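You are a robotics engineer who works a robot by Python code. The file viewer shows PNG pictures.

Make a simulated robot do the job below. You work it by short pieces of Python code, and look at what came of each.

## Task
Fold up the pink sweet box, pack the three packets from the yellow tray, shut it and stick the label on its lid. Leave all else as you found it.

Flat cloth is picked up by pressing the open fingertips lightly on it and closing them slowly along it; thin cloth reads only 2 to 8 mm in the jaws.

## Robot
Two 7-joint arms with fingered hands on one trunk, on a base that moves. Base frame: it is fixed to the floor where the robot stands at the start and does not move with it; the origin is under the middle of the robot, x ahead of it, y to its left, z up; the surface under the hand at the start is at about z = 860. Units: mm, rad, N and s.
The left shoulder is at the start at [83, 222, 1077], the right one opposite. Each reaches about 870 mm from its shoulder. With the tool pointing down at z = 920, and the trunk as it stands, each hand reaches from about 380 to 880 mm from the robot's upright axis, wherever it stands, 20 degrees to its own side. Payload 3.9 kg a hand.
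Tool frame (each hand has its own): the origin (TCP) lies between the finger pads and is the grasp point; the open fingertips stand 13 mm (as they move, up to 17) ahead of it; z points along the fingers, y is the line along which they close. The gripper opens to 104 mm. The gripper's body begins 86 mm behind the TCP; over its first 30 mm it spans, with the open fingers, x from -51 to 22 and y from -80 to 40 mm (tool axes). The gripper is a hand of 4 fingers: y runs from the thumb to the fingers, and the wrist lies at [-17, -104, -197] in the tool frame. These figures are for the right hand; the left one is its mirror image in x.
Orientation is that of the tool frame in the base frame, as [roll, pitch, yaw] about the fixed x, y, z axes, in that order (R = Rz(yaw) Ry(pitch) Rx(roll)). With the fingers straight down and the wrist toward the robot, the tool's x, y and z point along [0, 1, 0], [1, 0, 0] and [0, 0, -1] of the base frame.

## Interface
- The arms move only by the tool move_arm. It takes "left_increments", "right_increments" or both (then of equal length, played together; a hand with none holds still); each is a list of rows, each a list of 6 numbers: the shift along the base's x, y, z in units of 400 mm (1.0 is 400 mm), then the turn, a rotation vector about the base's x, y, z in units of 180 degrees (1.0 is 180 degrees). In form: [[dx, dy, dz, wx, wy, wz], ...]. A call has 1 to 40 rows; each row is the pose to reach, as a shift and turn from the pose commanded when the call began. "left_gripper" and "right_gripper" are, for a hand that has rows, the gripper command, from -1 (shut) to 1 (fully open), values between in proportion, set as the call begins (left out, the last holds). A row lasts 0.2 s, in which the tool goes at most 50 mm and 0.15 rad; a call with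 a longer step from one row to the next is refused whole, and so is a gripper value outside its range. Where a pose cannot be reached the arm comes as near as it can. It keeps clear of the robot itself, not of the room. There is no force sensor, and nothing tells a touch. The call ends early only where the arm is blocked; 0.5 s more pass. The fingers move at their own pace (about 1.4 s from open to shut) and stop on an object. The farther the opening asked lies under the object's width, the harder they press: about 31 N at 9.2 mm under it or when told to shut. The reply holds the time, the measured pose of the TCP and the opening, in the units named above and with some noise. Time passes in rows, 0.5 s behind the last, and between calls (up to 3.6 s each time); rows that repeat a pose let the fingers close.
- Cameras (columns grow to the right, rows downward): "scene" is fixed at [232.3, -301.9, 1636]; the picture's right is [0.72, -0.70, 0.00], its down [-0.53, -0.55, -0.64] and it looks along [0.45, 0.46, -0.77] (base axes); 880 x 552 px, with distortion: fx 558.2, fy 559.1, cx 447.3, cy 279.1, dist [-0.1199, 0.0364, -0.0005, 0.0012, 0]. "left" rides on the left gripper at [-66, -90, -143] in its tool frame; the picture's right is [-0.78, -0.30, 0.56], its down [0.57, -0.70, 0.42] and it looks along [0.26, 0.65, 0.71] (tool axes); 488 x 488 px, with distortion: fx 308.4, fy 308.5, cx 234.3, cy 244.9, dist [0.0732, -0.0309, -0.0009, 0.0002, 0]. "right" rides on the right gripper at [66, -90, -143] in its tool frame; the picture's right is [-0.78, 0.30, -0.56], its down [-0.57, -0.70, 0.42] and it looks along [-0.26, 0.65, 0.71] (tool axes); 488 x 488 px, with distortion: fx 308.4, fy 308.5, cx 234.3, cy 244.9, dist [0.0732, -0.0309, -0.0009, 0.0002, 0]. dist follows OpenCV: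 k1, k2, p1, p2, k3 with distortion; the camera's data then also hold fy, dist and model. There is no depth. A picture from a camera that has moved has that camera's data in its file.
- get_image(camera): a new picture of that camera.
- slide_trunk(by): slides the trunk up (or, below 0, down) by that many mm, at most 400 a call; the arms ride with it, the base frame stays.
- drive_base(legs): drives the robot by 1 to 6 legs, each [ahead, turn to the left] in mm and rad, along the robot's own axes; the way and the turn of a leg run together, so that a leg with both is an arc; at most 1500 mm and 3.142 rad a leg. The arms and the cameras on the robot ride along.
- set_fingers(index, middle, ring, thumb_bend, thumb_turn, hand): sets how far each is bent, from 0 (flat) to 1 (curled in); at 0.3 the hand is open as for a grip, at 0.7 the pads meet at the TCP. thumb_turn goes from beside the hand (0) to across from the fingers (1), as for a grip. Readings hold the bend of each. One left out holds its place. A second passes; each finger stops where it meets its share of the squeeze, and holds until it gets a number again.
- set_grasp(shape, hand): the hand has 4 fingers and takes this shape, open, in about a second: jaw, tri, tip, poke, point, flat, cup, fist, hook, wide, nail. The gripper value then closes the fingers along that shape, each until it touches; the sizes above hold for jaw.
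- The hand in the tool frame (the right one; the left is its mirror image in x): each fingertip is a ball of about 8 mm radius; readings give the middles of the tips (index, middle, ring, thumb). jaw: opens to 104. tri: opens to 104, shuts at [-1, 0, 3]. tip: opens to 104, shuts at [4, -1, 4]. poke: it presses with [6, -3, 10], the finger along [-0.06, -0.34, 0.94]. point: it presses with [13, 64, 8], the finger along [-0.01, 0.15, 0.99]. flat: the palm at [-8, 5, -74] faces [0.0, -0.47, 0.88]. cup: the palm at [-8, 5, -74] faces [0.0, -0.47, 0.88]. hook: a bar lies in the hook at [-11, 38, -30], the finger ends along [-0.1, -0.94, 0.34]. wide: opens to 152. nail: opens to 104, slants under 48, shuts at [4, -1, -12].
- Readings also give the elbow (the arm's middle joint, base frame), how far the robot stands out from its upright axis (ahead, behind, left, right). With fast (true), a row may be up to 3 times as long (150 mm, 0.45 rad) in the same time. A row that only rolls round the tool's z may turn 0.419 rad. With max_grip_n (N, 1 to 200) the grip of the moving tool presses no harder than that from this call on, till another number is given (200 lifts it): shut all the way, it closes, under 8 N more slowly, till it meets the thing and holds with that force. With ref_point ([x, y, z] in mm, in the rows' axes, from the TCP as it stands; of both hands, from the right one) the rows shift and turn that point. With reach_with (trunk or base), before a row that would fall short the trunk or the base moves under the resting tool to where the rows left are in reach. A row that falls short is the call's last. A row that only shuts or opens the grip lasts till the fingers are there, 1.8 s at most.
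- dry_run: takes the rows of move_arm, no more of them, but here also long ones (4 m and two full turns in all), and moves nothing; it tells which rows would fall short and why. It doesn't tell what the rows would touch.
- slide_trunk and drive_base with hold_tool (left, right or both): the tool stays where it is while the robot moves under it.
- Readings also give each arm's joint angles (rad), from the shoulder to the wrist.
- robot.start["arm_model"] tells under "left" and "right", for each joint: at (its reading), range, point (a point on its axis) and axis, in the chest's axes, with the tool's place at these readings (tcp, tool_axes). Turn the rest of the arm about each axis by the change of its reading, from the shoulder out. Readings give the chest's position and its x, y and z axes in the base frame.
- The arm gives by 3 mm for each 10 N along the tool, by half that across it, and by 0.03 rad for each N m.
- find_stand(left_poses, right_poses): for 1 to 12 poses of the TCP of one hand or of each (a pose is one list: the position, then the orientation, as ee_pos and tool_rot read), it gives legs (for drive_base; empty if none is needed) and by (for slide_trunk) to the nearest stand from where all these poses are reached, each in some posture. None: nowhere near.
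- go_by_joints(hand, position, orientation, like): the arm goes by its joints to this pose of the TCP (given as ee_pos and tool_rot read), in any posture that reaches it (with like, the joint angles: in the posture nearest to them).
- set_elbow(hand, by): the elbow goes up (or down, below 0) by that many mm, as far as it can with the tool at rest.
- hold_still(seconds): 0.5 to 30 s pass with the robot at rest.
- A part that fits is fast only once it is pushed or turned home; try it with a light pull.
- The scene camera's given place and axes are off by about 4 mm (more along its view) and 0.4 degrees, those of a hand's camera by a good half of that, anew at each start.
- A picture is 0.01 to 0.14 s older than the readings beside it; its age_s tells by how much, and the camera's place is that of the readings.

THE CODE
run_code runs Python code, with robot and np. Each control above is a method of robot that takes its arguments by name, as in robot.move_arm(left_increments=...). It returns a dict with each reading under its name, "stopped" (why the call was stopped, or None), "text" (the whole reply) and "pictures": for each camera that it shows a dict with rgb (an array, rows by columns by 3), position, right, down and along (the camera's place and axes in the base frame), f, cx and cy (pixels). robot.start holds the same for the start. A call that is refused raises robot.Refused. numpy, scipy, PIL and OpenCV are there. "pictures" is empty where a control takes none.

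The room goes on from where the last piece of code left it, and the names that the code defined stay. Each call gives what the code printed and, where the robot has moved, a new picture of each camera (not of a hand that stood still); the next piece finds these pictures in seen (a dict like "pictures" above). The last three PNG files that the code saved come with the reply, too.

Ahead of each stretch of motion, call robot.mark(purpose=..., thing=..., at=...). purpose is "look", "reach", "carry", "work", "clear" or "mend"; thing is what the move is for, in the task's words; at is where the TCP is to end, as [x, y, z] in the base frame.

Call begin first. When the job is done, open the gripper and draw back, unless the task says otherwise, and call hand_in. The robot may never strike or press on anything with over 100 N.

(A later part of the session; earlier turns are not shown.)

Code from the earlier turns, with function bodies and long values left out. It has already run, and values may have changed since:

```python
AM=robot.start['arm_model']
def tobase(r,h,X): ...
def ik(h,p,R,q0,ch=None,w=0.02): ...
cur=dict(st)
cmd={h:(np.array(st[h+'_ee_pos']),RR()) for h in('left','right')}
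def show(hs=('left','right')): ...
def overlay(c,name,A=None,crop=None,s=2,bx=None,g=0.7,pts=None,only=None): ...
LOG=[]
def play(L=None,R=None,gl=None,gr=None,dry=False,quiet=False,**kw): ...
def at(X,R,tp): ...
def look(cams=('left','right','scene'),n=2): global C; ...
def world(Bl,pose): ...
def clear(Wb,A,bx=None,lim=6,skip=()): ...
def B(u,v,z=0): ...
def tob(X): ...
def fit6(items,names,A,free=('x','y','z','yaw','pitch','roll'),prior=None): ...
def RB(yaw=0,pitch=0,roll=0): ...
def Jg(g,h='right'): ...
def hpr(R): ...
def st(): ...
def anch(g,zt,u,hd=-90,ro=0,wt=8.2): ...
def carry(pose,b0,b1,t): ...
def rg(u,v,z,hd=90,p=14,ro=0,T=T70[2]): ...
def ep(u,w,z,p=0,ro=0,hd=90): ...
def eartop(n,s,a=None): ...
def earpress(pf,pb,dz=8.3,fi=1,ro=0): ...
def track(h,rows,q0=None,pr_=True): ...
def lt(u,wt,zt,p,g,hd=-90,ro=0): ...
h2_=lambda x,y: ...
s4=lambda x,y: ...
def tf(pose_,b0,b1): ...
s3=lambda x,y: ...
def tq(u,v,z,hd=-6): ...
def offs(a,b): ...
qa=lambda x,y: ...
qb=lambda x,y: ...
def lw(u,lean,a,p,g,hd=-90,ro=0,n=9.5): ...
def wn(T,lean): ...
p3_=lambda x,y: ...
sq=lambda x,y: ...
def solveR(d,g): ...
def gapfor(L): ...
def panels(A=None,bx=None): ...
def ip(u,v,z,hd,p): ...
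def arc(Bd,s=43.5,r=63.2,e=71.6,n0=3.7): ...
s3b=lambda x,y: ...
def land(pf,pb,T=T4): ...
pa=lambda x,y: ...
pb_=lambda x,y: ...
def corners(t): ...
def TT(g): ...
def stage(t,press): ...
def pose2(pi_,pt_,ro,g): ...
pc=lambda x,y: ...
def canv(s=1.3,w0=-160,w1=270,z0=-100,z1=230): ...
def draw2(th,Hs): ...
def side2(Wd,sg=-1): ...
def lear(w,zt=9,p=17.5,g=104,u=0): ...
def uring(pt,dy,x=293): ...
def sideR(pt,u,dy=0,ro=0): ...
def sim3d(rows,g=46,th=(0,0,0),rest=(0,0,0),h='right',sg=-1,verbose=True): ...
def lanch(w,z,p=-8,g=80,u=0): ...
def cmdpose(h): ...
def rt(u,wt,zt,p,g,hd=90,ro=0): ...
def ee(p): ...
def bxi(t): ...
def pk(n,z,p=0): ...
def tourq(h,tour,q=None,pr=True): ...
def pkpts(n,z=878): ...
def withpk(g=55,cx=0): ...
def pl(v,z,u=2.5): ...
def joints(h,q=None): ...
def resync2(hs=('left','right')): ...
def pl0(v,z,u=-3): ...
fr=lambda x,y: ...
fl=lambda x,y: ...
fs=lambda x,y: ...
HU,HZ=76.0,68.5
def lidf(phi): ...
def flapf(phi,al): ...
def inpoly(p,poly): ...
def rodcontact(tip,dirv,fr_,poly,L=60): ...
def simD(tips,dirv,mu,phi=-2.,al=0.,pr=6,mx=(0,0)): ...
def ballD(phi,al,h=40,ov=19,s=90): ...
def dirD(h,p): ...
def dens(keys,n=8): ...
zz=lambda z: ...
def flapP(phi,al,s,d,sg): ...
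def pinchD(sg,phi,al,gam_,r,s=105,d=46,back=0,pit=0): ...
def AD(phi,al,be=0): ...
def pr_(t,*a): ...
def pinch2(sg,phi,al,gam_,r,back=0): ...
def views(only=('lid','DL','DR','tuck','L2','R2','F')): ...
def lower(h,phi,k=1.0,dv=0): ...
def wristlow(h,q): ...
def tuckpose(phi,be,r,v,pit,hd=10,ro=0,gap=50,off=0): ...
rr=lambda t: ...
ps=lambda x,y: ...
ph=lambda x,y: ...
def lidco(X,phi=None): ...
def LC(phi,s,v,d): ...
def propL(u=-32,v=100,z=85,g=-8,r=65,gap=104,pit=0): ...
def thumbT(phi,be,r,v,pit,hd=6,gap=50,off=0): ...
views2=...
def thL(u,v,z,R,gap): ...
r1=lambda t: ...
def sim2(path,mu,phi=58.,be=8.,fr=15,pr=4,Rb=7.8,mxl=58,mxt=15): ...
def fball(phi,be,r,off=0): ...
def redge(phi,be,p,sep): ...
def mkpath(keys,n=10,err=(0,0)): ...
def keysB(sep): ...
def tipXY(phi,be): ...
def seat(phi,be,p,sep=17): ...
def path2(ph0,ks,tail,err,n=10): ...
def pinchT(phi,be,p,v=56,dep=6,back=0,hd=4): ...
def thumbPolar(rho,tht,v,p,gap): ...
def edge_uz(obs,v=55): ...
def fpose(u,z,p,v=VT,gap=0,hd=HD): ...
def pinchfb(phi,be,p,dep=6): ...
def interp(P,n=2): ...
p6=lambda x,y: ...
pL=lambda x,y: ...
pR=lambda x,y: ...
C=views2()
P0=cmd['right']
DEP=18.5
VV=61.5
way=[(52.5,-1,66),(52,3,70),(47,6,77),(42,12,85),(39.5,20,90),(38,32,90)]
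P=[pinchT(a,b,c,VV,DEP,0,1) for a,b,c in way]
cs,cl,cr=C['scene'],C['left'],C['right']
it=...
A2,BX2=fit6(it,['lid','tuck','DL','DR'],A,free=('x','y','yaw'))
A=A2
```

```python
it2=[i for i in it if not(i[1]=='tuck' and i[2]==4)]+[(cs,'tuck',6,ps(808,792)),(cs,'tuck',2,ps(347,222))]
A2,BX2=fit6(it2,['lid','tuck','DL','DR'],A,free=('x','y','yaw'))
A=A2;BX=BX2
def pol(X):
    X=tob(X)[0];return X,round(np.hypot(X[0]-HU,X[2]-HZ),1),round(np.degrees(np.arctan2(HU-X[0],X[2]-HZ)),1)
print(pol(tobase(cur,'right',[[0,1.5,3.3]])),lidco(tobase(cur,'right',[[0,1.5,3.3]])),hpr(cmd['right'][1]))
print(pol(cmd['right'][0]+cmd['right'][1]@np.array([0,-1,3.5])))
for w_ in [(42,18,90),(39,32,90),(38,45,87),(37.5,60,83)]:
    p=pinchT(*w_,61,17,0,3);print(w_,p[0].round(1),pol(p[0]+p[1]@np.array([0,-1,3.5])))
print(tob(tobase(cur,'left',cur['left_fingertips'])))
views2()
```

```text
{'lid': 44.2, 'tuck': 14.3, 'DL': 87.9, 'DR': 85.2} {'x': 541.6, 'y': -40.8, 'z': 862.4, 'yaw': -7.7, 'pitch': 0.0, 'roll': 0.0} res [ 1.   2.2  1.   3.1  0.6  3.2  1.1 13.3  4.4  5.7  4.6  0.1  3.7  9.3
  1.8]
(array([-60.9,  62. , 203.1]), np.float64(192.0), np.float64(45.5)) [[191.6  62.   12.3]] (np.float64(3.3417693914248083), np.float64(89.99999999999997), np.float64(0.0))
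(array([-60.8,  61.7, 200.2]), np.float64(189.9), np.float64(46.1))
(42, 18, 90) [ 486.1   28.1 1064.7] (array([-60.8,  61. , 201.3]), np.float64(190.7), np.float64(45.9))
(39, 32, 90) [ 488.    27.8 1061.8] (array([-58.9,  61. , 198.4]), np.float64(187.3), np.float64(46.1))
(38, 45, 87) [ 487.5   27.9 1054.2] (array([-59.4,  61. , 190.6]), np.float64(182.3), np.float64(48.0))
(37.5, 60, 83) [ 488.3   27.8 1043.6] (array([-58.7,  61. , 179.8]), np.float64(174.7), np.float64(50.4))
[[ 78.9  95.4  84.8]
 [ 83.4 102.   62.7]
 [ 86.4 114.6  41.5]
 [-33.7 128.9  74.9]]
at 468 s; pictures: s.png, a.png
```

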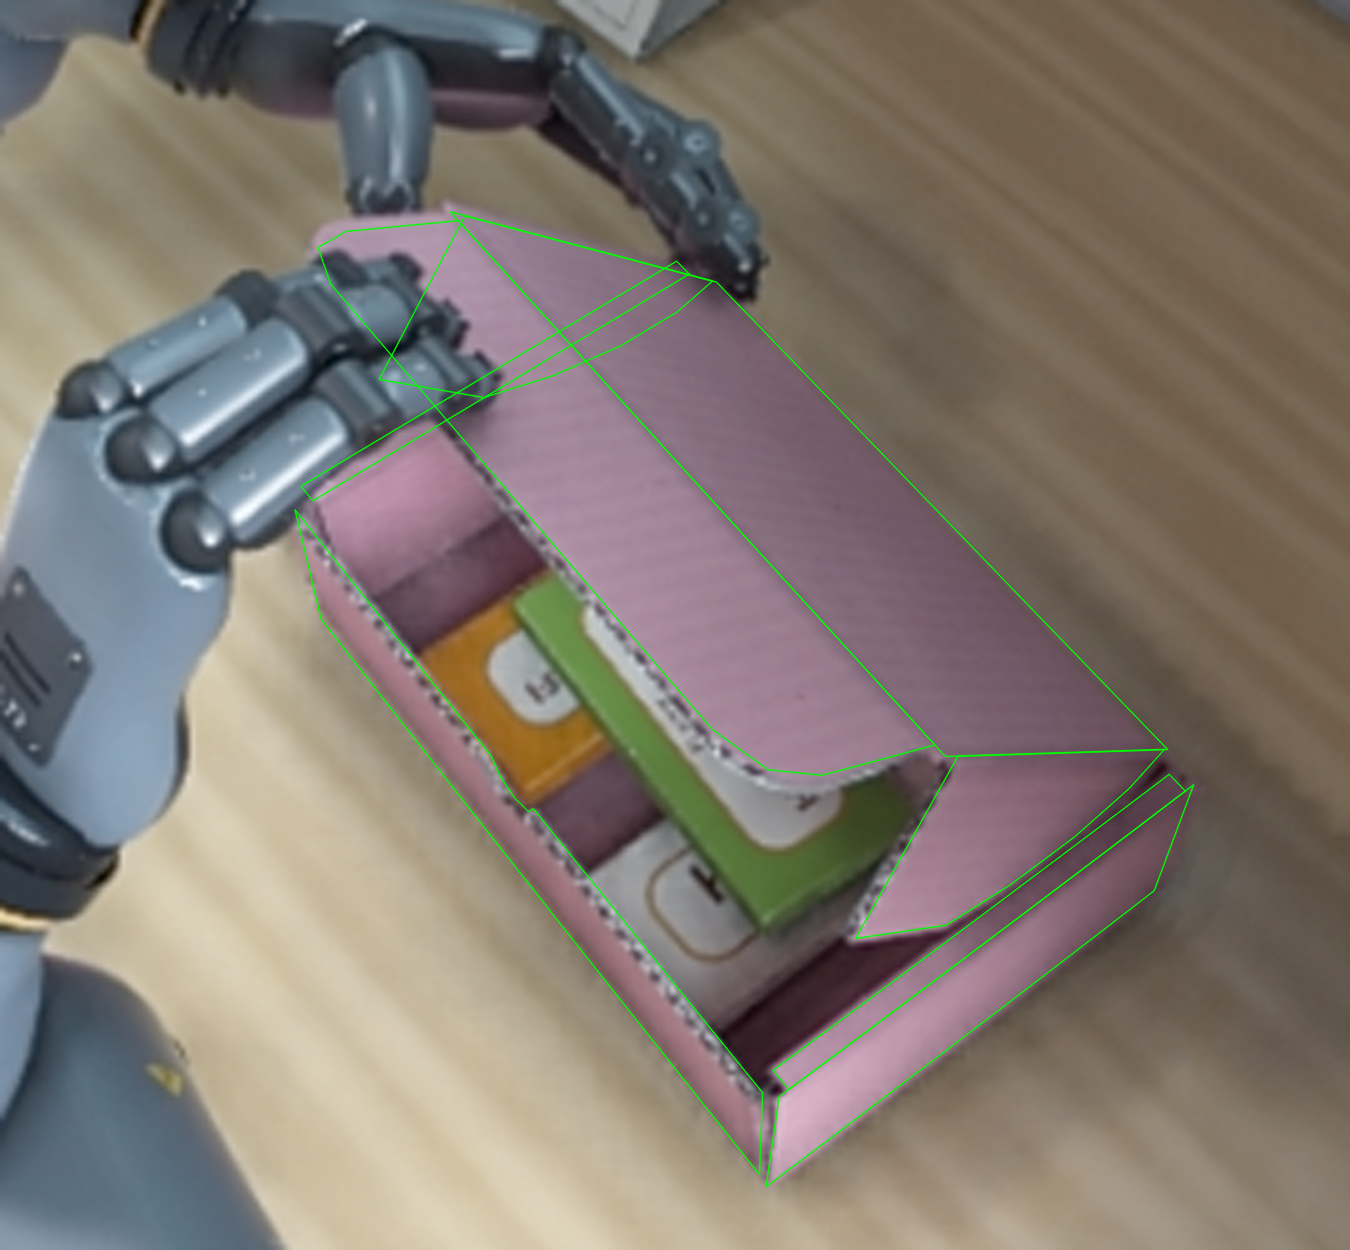

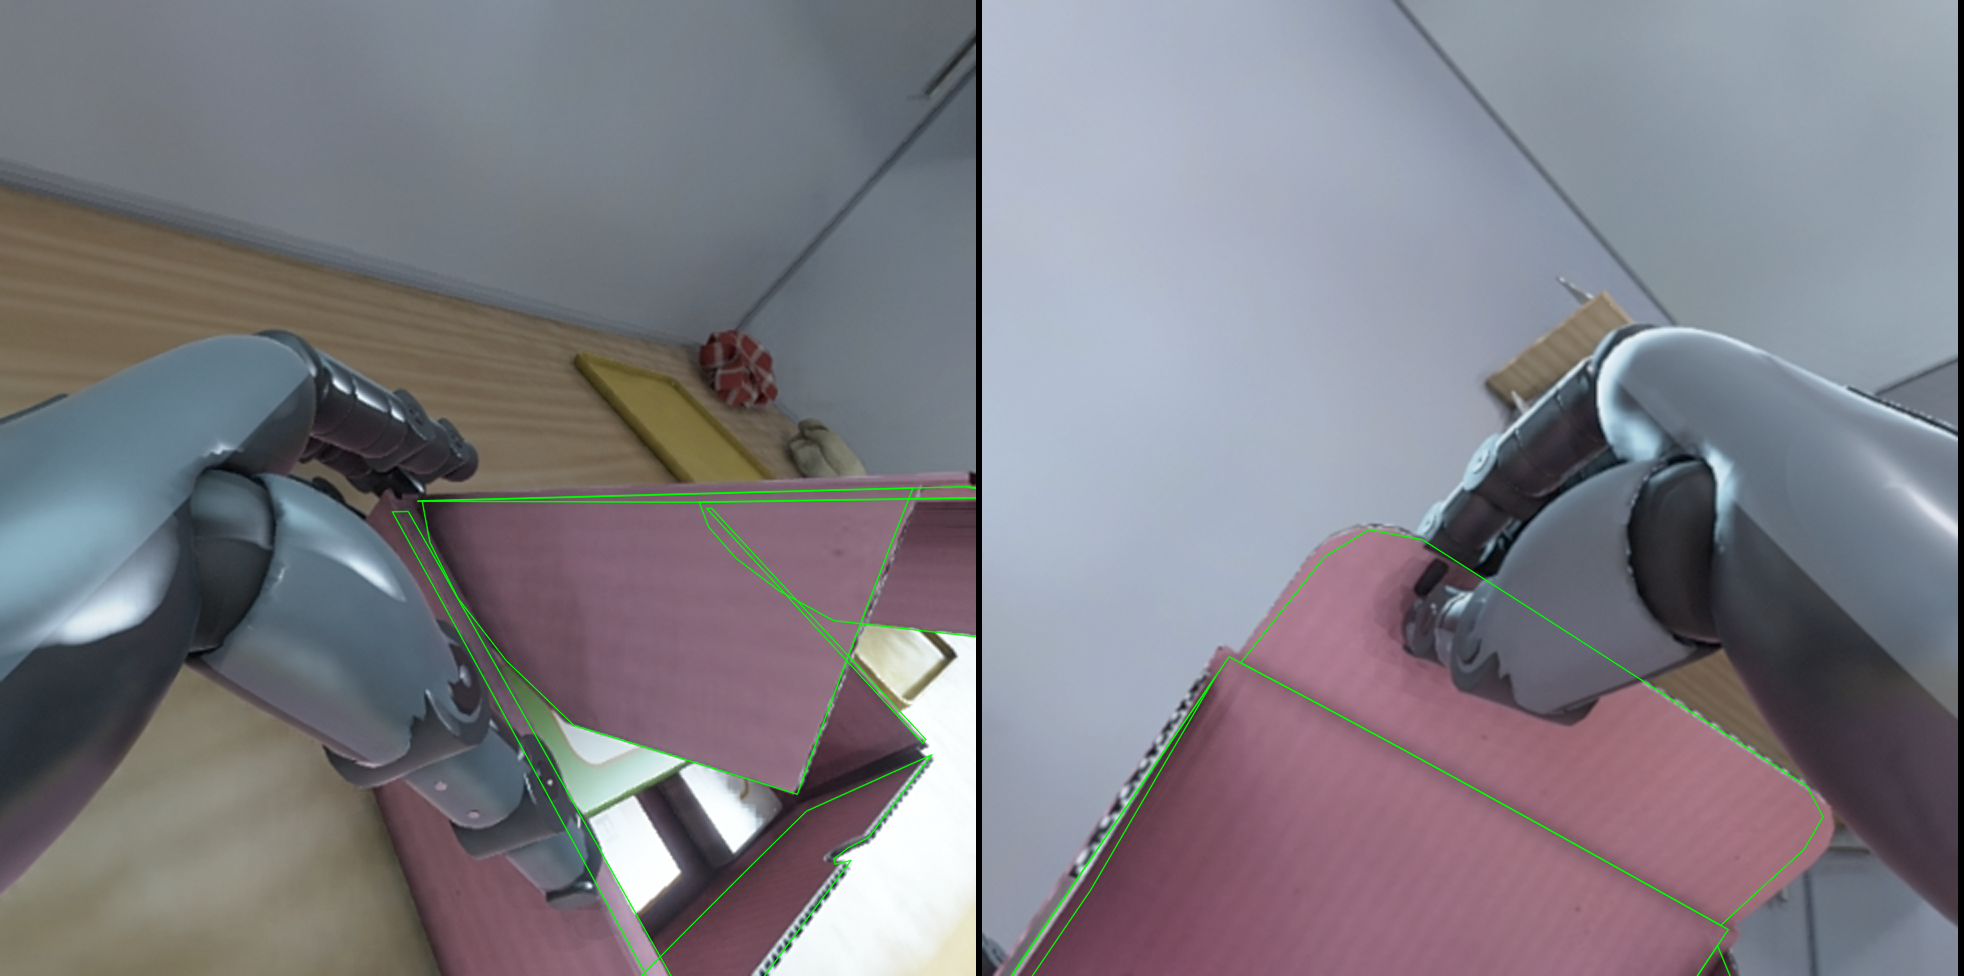

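```python
P=[pinchT(*w_,61,17,0,3) for w_ in [(39,32,90),(38,45,87),(38,52,85)]]
robot.mark(purpose='work',thing='tuck flap of the pink sweet box',at=[float(x) for x in P[-1][0]])
play(R=interp([cmd['right']]+P,3));show(['left'])
look();A['lid']=38+90-A['B'];A['tuck']=50;views2()
print(lidco(tobase(cur,'right',cur['right_fingertips'])))
```

```text
t 470.1 stopped None chest [-140.3, -0.5, 1135.4]
right [482.3, 29.8, 1053.3] err [-4.8  1.8  4.5] [ 0.008 -0.015 -0.   ] gap 0.0 jaw q [1.24, 0.56, -1.66, 1.62, -0.84, -1.72, 2.01]
    tips [[7.6, 7.2, 4.3], [-10.6, 9.5, 4.6], [-29.8, 11.1, -0.1], [-0.4, -4.9, 1.9]] bend [0.7, 0.69, 0.68, 0.72, 1.0]
    base [[487.7, 36.9, 1060.2], [486.7, 18.7, 1062.3], [480.5, -0.1, 1064.1], [483.8, 29.3, 1048.3]]
t 470.1 stopped None chest [-140.3, -0.5, 1135.4]
left [581.0, 69.8, 939.9] err [-1.  -0.4  0.5] [-0.002  0.001  0.006] gap 98.9 jaw q [1.38, 0.67, -2.05, 0.74, 0.62, 1.02, 2.42]
    tips [[-12.1, 57.0, 2.9], [11.4, 62.7, 3.9], [35.6, 59.9, 0.0], [-0.3, -60.3, 0.6]] bend [0.31, 0.29, 0.3, 0.1, 0.97]
    base [[631.7, 42.7, 950.0], [639.8, 48.0, 927.8], [641.7, 60.8, 906.8], [524.4, 90.7, 940.0]]
[[188.   69.8  30.6]
 [188.8  51.6  28.2]
 [192.4  32.2  29.9]
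 [180.4  61.7  40.2]]
at 470 s; pictures: scene, right, s.png, a.png
```

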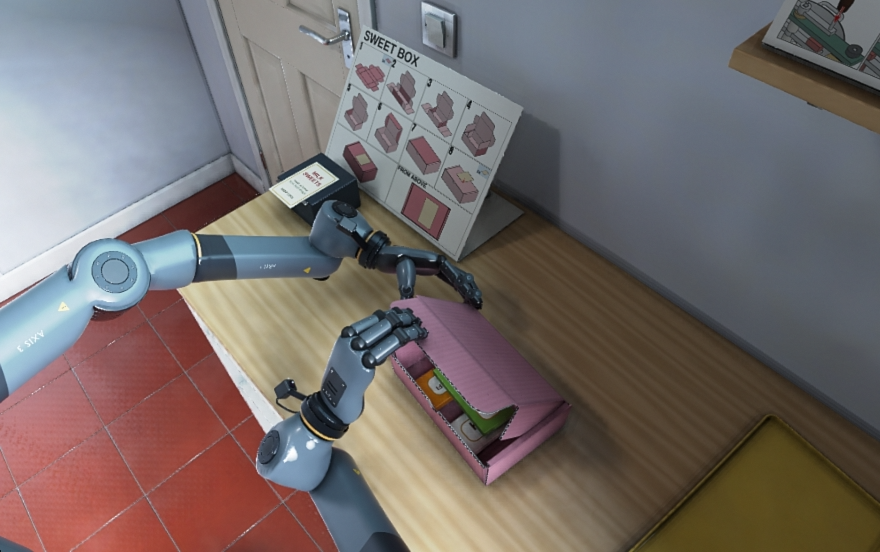

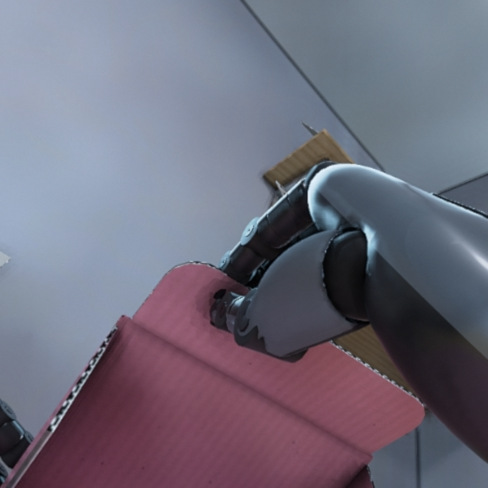

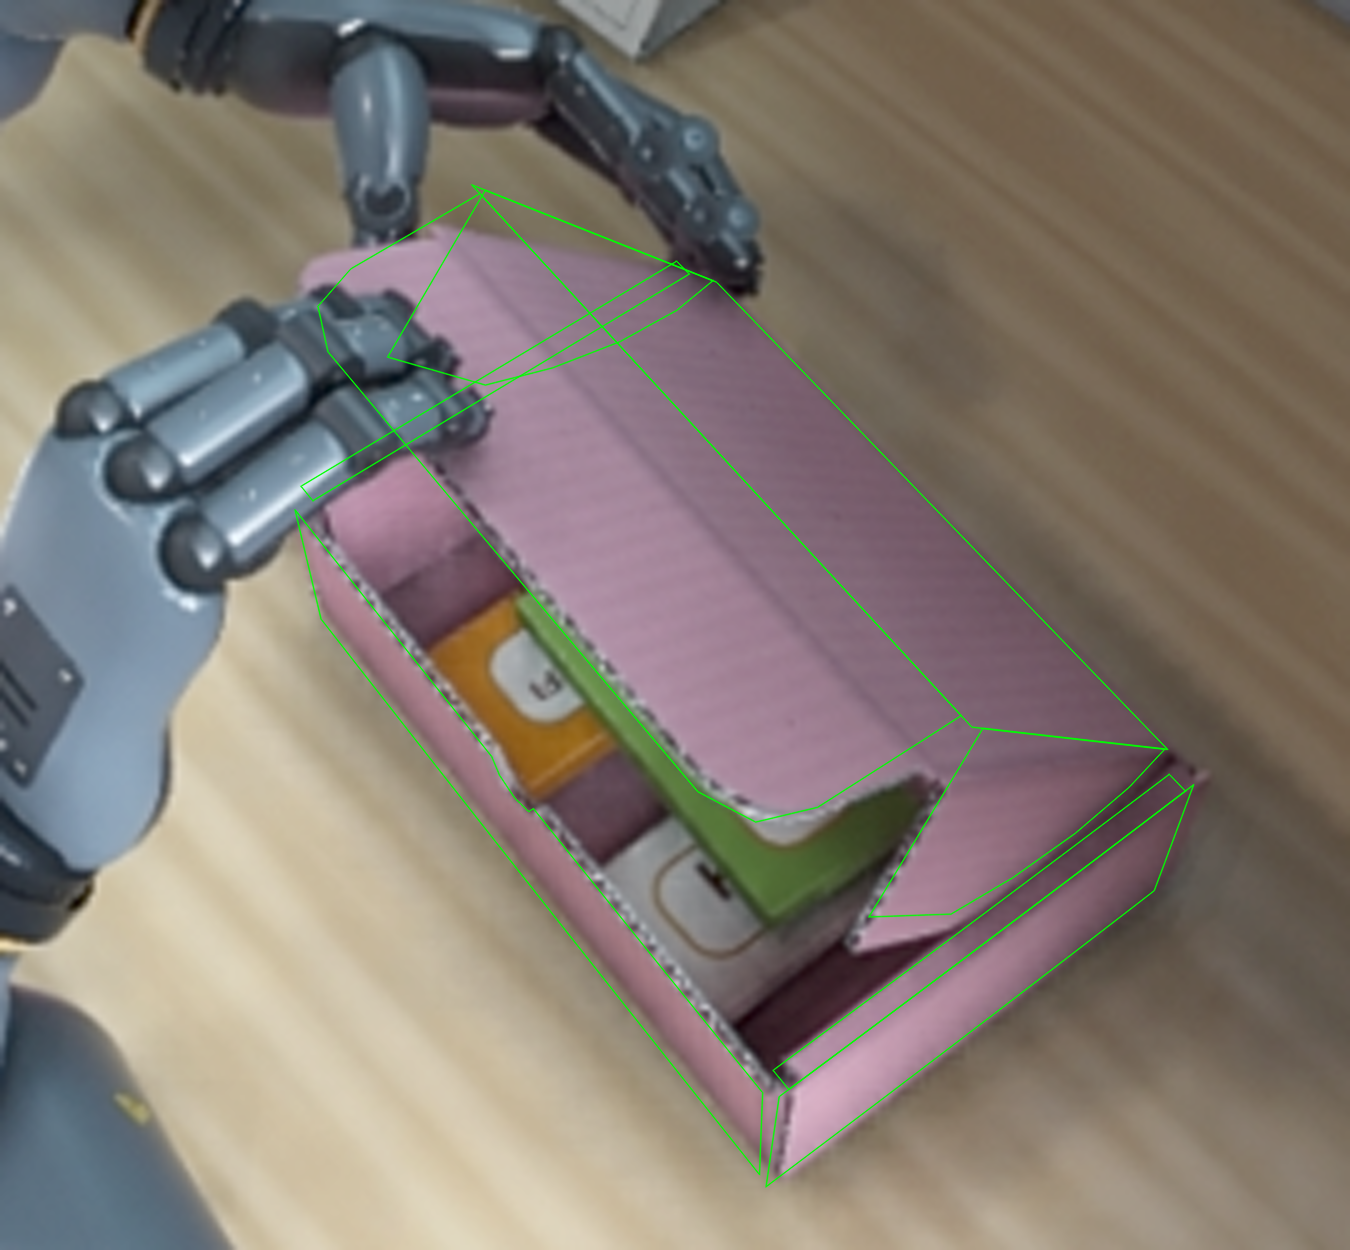

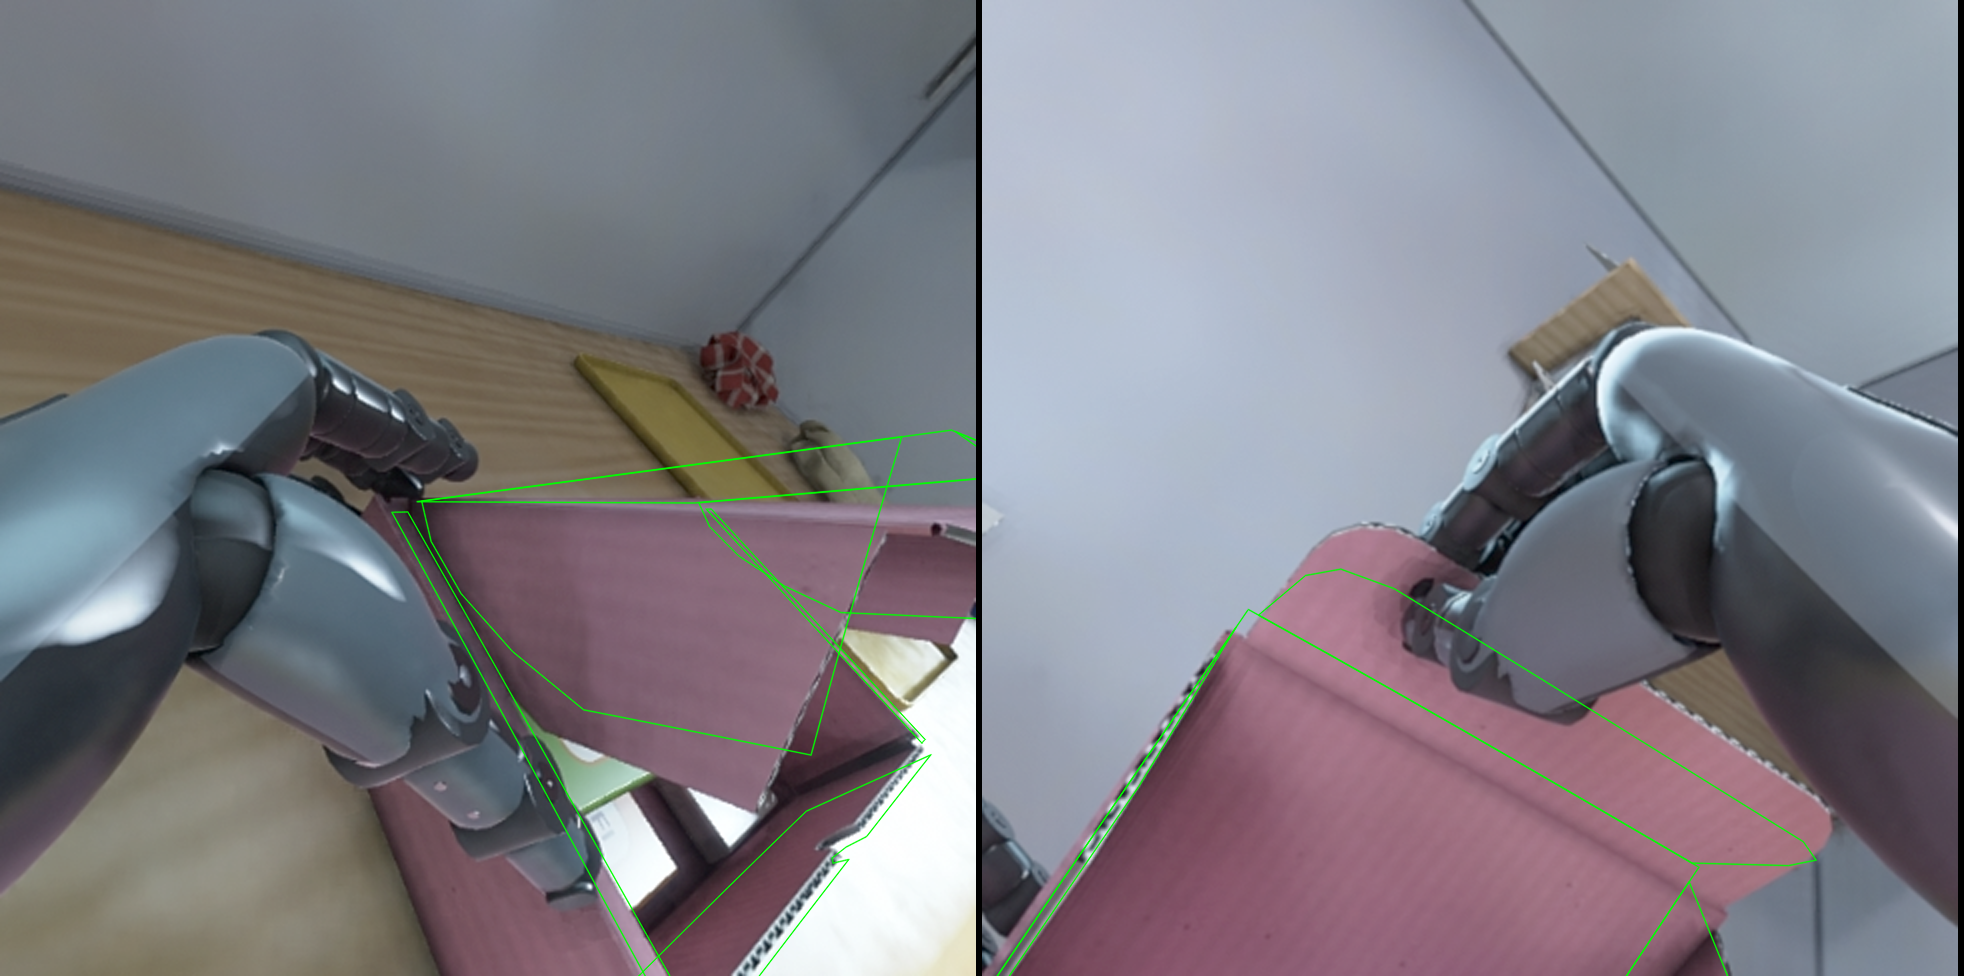

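```python
cs,cl,cr=C['scene'],C['left'],C['right']
it=[(cs,'F',8,ps(780,1090)),(cs,'R1',0,ps(780,1175)),(cs,'R1',2,ps(1205,780)),(cs,'F',1,ps(328,608)),(cs,'lid',2,ps(437,234)),(cs,'lid',3,ps(935,785)),(cs,'DR',5,ps(855,948)),(cs,'tuck',2,ps(333,255)),(cs,'tuck',6,ps(785,820)),
(cr,'lid',2,ph(1229-982,636)),(cr,'tuck',1,ph(1249-982,633)),(cr,'tuck',0,ph(1720-982,905)),(cl,'DL',5,ph(760,812)),(cl,'F',5,ph(820,842))]
A2,BX2=fit6(it,['lid','tuck','DL','DR'],A,free=('x','y','yaw'))
A3,BX3=fit6(it,['lid','tuck','DL','DR','B'],A,free=('x','y','z','yaw','pitch','roll'))
A=A2;BX=BX2;views2()
print(lidco(tobase(cur,'right',cur['right_fingertips'])),pol(tobase(cur,'right',[[0,1.5,3.3]])))
print(wristlow('right',np.array(cur['right_joint angles'])))
print([ (r['t'],r['chest position']) for r in LOG[-14:]])
```

```text
{'lid': 48.1, 'tuck': 11.1, 'DL': 86.8, 'DR': 86.5} {'x': 545.0, 'y': -41.8, 'z': 862.4, 'yaw': -7.3, 'pitch': 0.0, 'roll': 0.0} res [1.  1.  0.9 1.7 0.6 1.3 0.1 0.9 7.3 3.8 5.5 3.9 0.4 2.7]
{'lid': 46.2, 'tuck': 11.8, 'DL': 85.0, 'DR': 86.1, 'B': 89.3} {'x': 546.5, 'y': -41.2, 'z': 862.4, 'yaw': -7.6, 'pitch': -0.2, 'roll': 0.4} res [1.4 0.3 0.9 1.  0.5 0.9 1.  0.7 7.5 5.  4.  2.7 0.  0.4]
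[[192.6  70.8   7. ]
 [193.1  52.6   4.6]
 [197.   33.2   5.9]
 [186.4  62.8  17.6]] (array([-67.9,  63.2, 192.2]), np.float64(189.8), np.float64(49.3))
(np.float64(11.6), array([278.,  29., 964.]))
[(433.8, [-139.3, 0.6, 1132.9]), (435.9, [-139.9, 0.1, 1133.6]), (440.7, [-138.8, -0.9, 1132.9]), (445.7, [-139.1, -0.4, 1132.5]), (455.4, [-138.8, 1.0, 1135.2]), (456.9, [-138.9, 1.1, 1136.6]), (458.3, [-139.0, 1.1, 1136.5]), (459.9, [-139.4, 0.3, 1135.4]), (460.3, [-139.3, 0.4, 1135.4]), (462.0, [-141.7, 1.0, 1135.8]), (463.3, [-139.6, -0.8, 1132.1]), (464.6, [-139.5, -0.7, 1132.1]), (467.9, [-139.3, -0.8, 1131.8]), (470.1, [-140.3, -0.5, 1135.4])]
at 470 s; pictures: s.png, a.png
```

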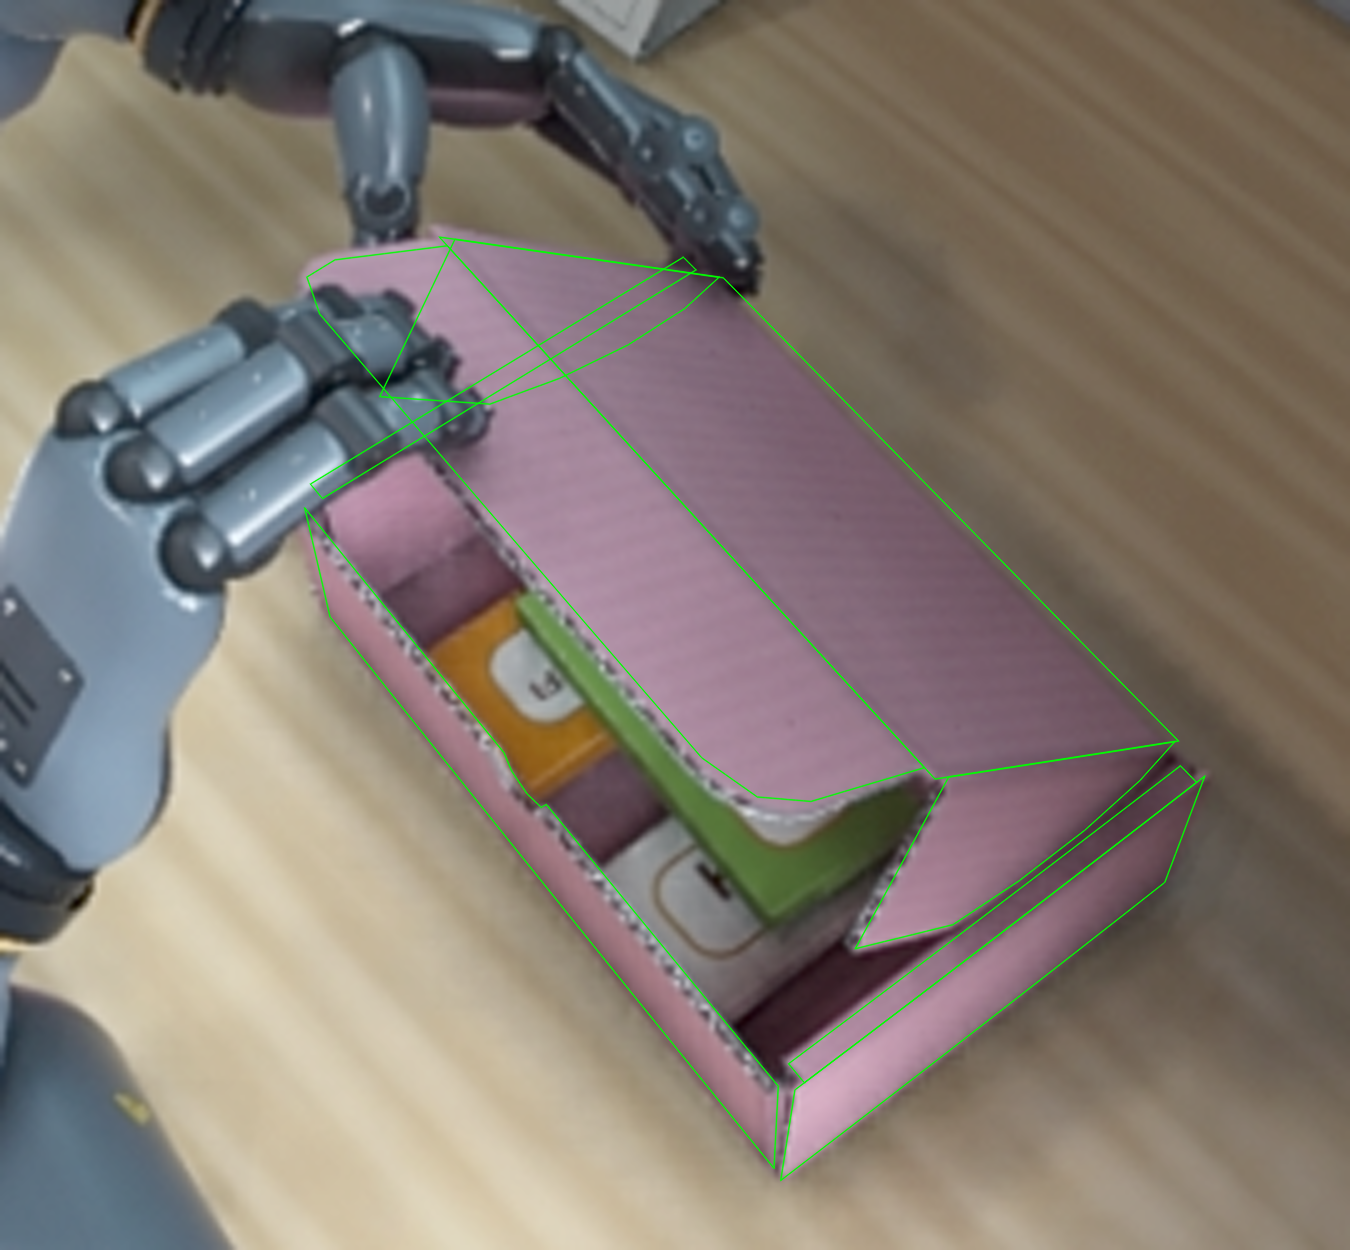

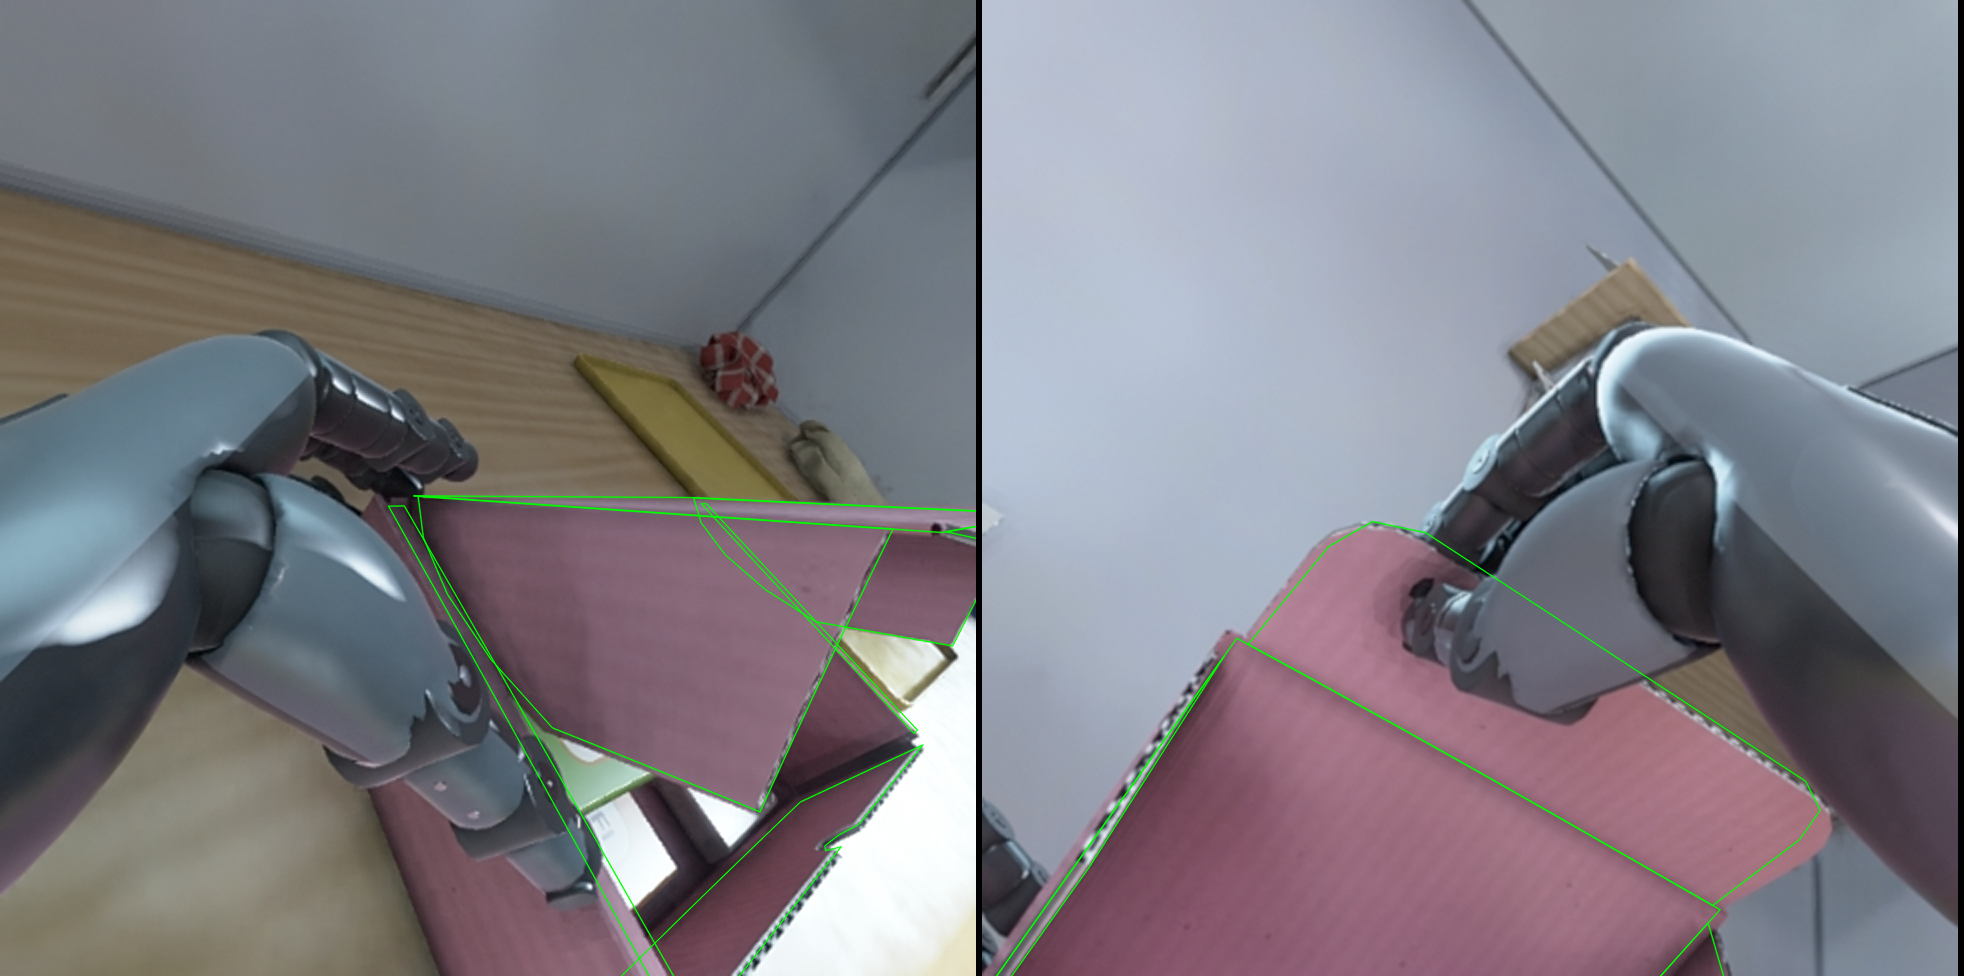

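```python
def wristdist(h,q,L_=95,r_=46):
    a_,P_,X_=joints(h,q);ax=X_[5];e1=np.cross(ax,[0,0,1.]);e1/=np.linalg.norm(e1);e2=np.cross(ax,e1)
    t=np.linspace(0,2*np.pi,24,endpoint=False);pts=[]
    for l in np.linspace(-L_,L_,15):
        rr=r_ if abs(l)<50 else r_-(r_-30)*(abs(l)-50)/(L_-50)
        pts.append(P_[5]+l*ax+rr*(np.outer(np.cos(t),e1)+np.outer(np.sin(t),e2)))
    S=np.concatenate(pts);dx=310-S[:,0];dz=S[:,2]-860.5
    d=np.where((dx<0)&(dz<0),np.maximum(dx,dz),np.hypot(np.maximum(dx,0),np.maximum(dz,0)));i=np.argmin(d)
    return round(d[i],1),S[i].round(),ax.round(2)
q=np.array(cur['right_joint angles']);print(wristdist('right',q),cur['right_elbow'] if 'right_elbow' in cur else [k for k in cur])
ch=np.array(cur['chest position'])
for r in LOG[-12:-6]:
    ch=np.array(r['chest position']);qq=np.array(r['right_joint angles']);print(r['t'],r['stopped'],ch,r['right_ee_pos'],wristlow('right',qq),wristdist('right',qq))
ch=np.array([-139.5,0,1133.])
def polpose(rho,th,p,v=62,hd=3):
    t=np.radians(th);return at(B(HU-rho*np.sin(t),v,HZ+rho*np.cos(t)),RB(hd,p),[0,1.5,3.3])
print(pol(cmd['right'][0]+cmd['right'][1]@np.array([0,1.5,3.3])),hpr(cmd['right'][1]))
for p in (85,90,95,100,105):
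    P=polpose(180,48.5,p);qq,e1,e2=ik('right',*P,q,ch);print(p,qq.round(2),round(e1,1),wristlow('right',qq),wristdist('right',qq),clear(world(Jg(2),P),AD(40,88,45),skip=('tuck',)))
print(AM['right']['range'])
```

```text
(np.float64(12.3), array([311.,   7., 873.]), array([-0.45,  0.46,  0.76])) [218.7, -292.4, 1070.4]
440.7 None [-1.3880e+02 -9.0000e-01  1.1329e+03] [557.2, 37.7, 1117.7] (np.float64(338.2), array([ 407.,   23., 1287.])) (np.float64(338.2), array([ 369.,   49., 1199.]), array([ 0.57, -0.41,  0.71]))
445.7 None [-1.3910e+02 -4.0000e-01  1.1325e+03] [511.5, 43.0, 1041.7] (np.float64(264.0), array([ 365.,   28., 1215.])) (np.float64(264.0), array([ 326.,   45., 1125.]), array([ 0.62, -0.27,  0.73]))
455.4 None [-1.3880e+02  1.0000e+00  1.1352e+03] [485.8, 24.5, 1110.9] (np.float64(244.1), array([ 282.,   24., 1204.])) (np.float64(245.5), array([ 284.,   23., 1105.]), array([ 0.25, -0.1 ,  0.96]))
456.9 None [-1.3890e+02  1.1000e+00  1.1366e+03] [467.0, 32.6, 1061.1] (np.float64(143.1), array([ 245.,   32., 1101.])) (np.float64(149.8), array([ 271.,   30., 1005.]), array([0.03, 0.11, 0.99]))
458.3 None [-1.3900e+02  1.1000e+00  1.1365e+03] [467.0, 32.4, 1061.0] (np.float64(143.1), array([ 245.,   32., 1101.])) (np.float64(149.8), array([ 271.,   30., 1005.]), array([0.03, 0.11, 0.99]))
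459.9 None [-1.3940e+02  3.0000e-01  1.1354e+03] [465.7, 32.9, 1054.6] (np.float64(71.6), array([ 242.,   32., 1032.])) (np.float64(84.4), array([282.,  30., 940.]), array([-0.23,  0.27,  0.93]))
(array([-63. ,  62. , 187.6]), np.float64(183.0), np.float64(49.4)) (np.float64(2.5796305221071267), np.float64(85.00000000000001), np.float64(0.0))
85 [ 1.24  0.57 -1.66  1.61 -0.82 -1.7   2.02] 0.0 (np.float64(12.7), array([285.,  25., 965.])) (np.float64(12.7), array([311.,  -3., 873.]), array([-0.44,  0.47,  0.76])) {}
90 [ 1.24  0.55 -1.68  1.54 -0.89 -1.73  2.07] 0.0 (np.float64(-1.3), array([293.,  24., 947.])) (np.float64(-1.3), array([326.,  -9., 859.]), array([-0.49,  0.51,  0.7 ])) {}
95 [ 1.25  0.52 -1.71  1.46 -0.95 -1.76  2.11] 0.0 (np.float64(-14.0), array([303.,  24., 930.])) (np.float64(-14.0), array([341., -15., 847.]), array([-0.53,  0.56,  0.64])) {}
100 [ 1.25  0.48 -1.74  1.38 -1.   -1.8   2.15] 0.0 (np.float64(-25.1), array([315.,  23., 914.])) (np.float64(-25.1), array([357., -21., 835.]), array([-0.57,  0.59,  0.57])) {'table': ('wrist', 5.5)}
105 [ 1.25  0.45 -1.76  1.29 -1.05 -1.84  2.19] 0.0 (np.float64(-34.8), array([328.,  22., 899.])) (np.float64(-34.8), array([374., -27., 826.]), array([-0.59,  0.63,  0.5 ])) {'table': ('wrist', -9.6)}
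[[-1.15192, 2.96706], [-0.40143, 2.56563], [-2.56563, 2.56563], [0.03491, 2.51327], [-2.86234, 2.86234], [-2.00713, 2.00713], [-3.00197, 3.00197]]
at 470 s; pictures: none, as the robot has not moved
```

```python
P=[polpose(175,48.5,85,62,2.6)]
robot.mark(purpose='work',thing='tuck flap of the pink sweet box',at=[float(x) for x in P[-1][0]])
play(R=interp([cmd['right']]+P,4));show(['left'])
look();views2()
print(lidco(tobase(cur,'right',cur['right_fingertips'])),pol(tobase(cur,'right',[[0,1.5,3.3]])))
```

```text
t 471.4 stopped None chest [-140.7, -0.2, 1134.8]
right [487.2, 27.7, 1053.2] err [-7.7  0.7  7.5] [ 0.009 -0.019  0.001] gap 0.0 jaw q [1.24, 0.56, -1.65, 1.6, -0.84, -1.71, 2.03]
    tips [[7.6, 7.2, 4.3], [-10.6, 9.5, 4.6], [-29.8, 11.1, -0.1], [-0.4, -4.9, 1.9]] bend [0.7, 0.69, 0.68, 0.72, 1.0]
    base [[492.6, 34.8, 1060.2], [491.6, 16.6, 1062.2], [485.5, -2.2, 1064.0], [488.7, 27.2, 1048.2]]
t 471.4 stopped None chest [-140.7, -0.2, 1134.8]
left [582.4, 70.6, 939.6] err [0.4 0.4 0.2] [ 0.002 -0.     0.011] gap 98.9 jaw q [1.38, 0.67, -2.05, 0.73, 0.63, 1.01, 2.42]
    tips [[-12.1, 57.0, 2.9], [11.2, 62.7, 3.1], [35.2, 60.7, -0.4], [-0.3, -60.3, 0.6]] bend [0.31, 0.28, 0.29, 0.09, 0.97]
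    base [[633.2, 43.7, 949.7], [641.5, 49.8, 928.0], [644.0, 62.0, 907.1], [525.7, 91.2, 939.7]]
[[188.9  69.3   3.4]
 [189.4  51.1   1.1]
 [193.2  31.7   2.3]
 [182.6  61.3  14. ]] (array([-62.8,  61.7, 192.1]), np.float64(185.9), np.float64(48.3))
at 471 s; pictures: scene, right, s.png, a.png
```

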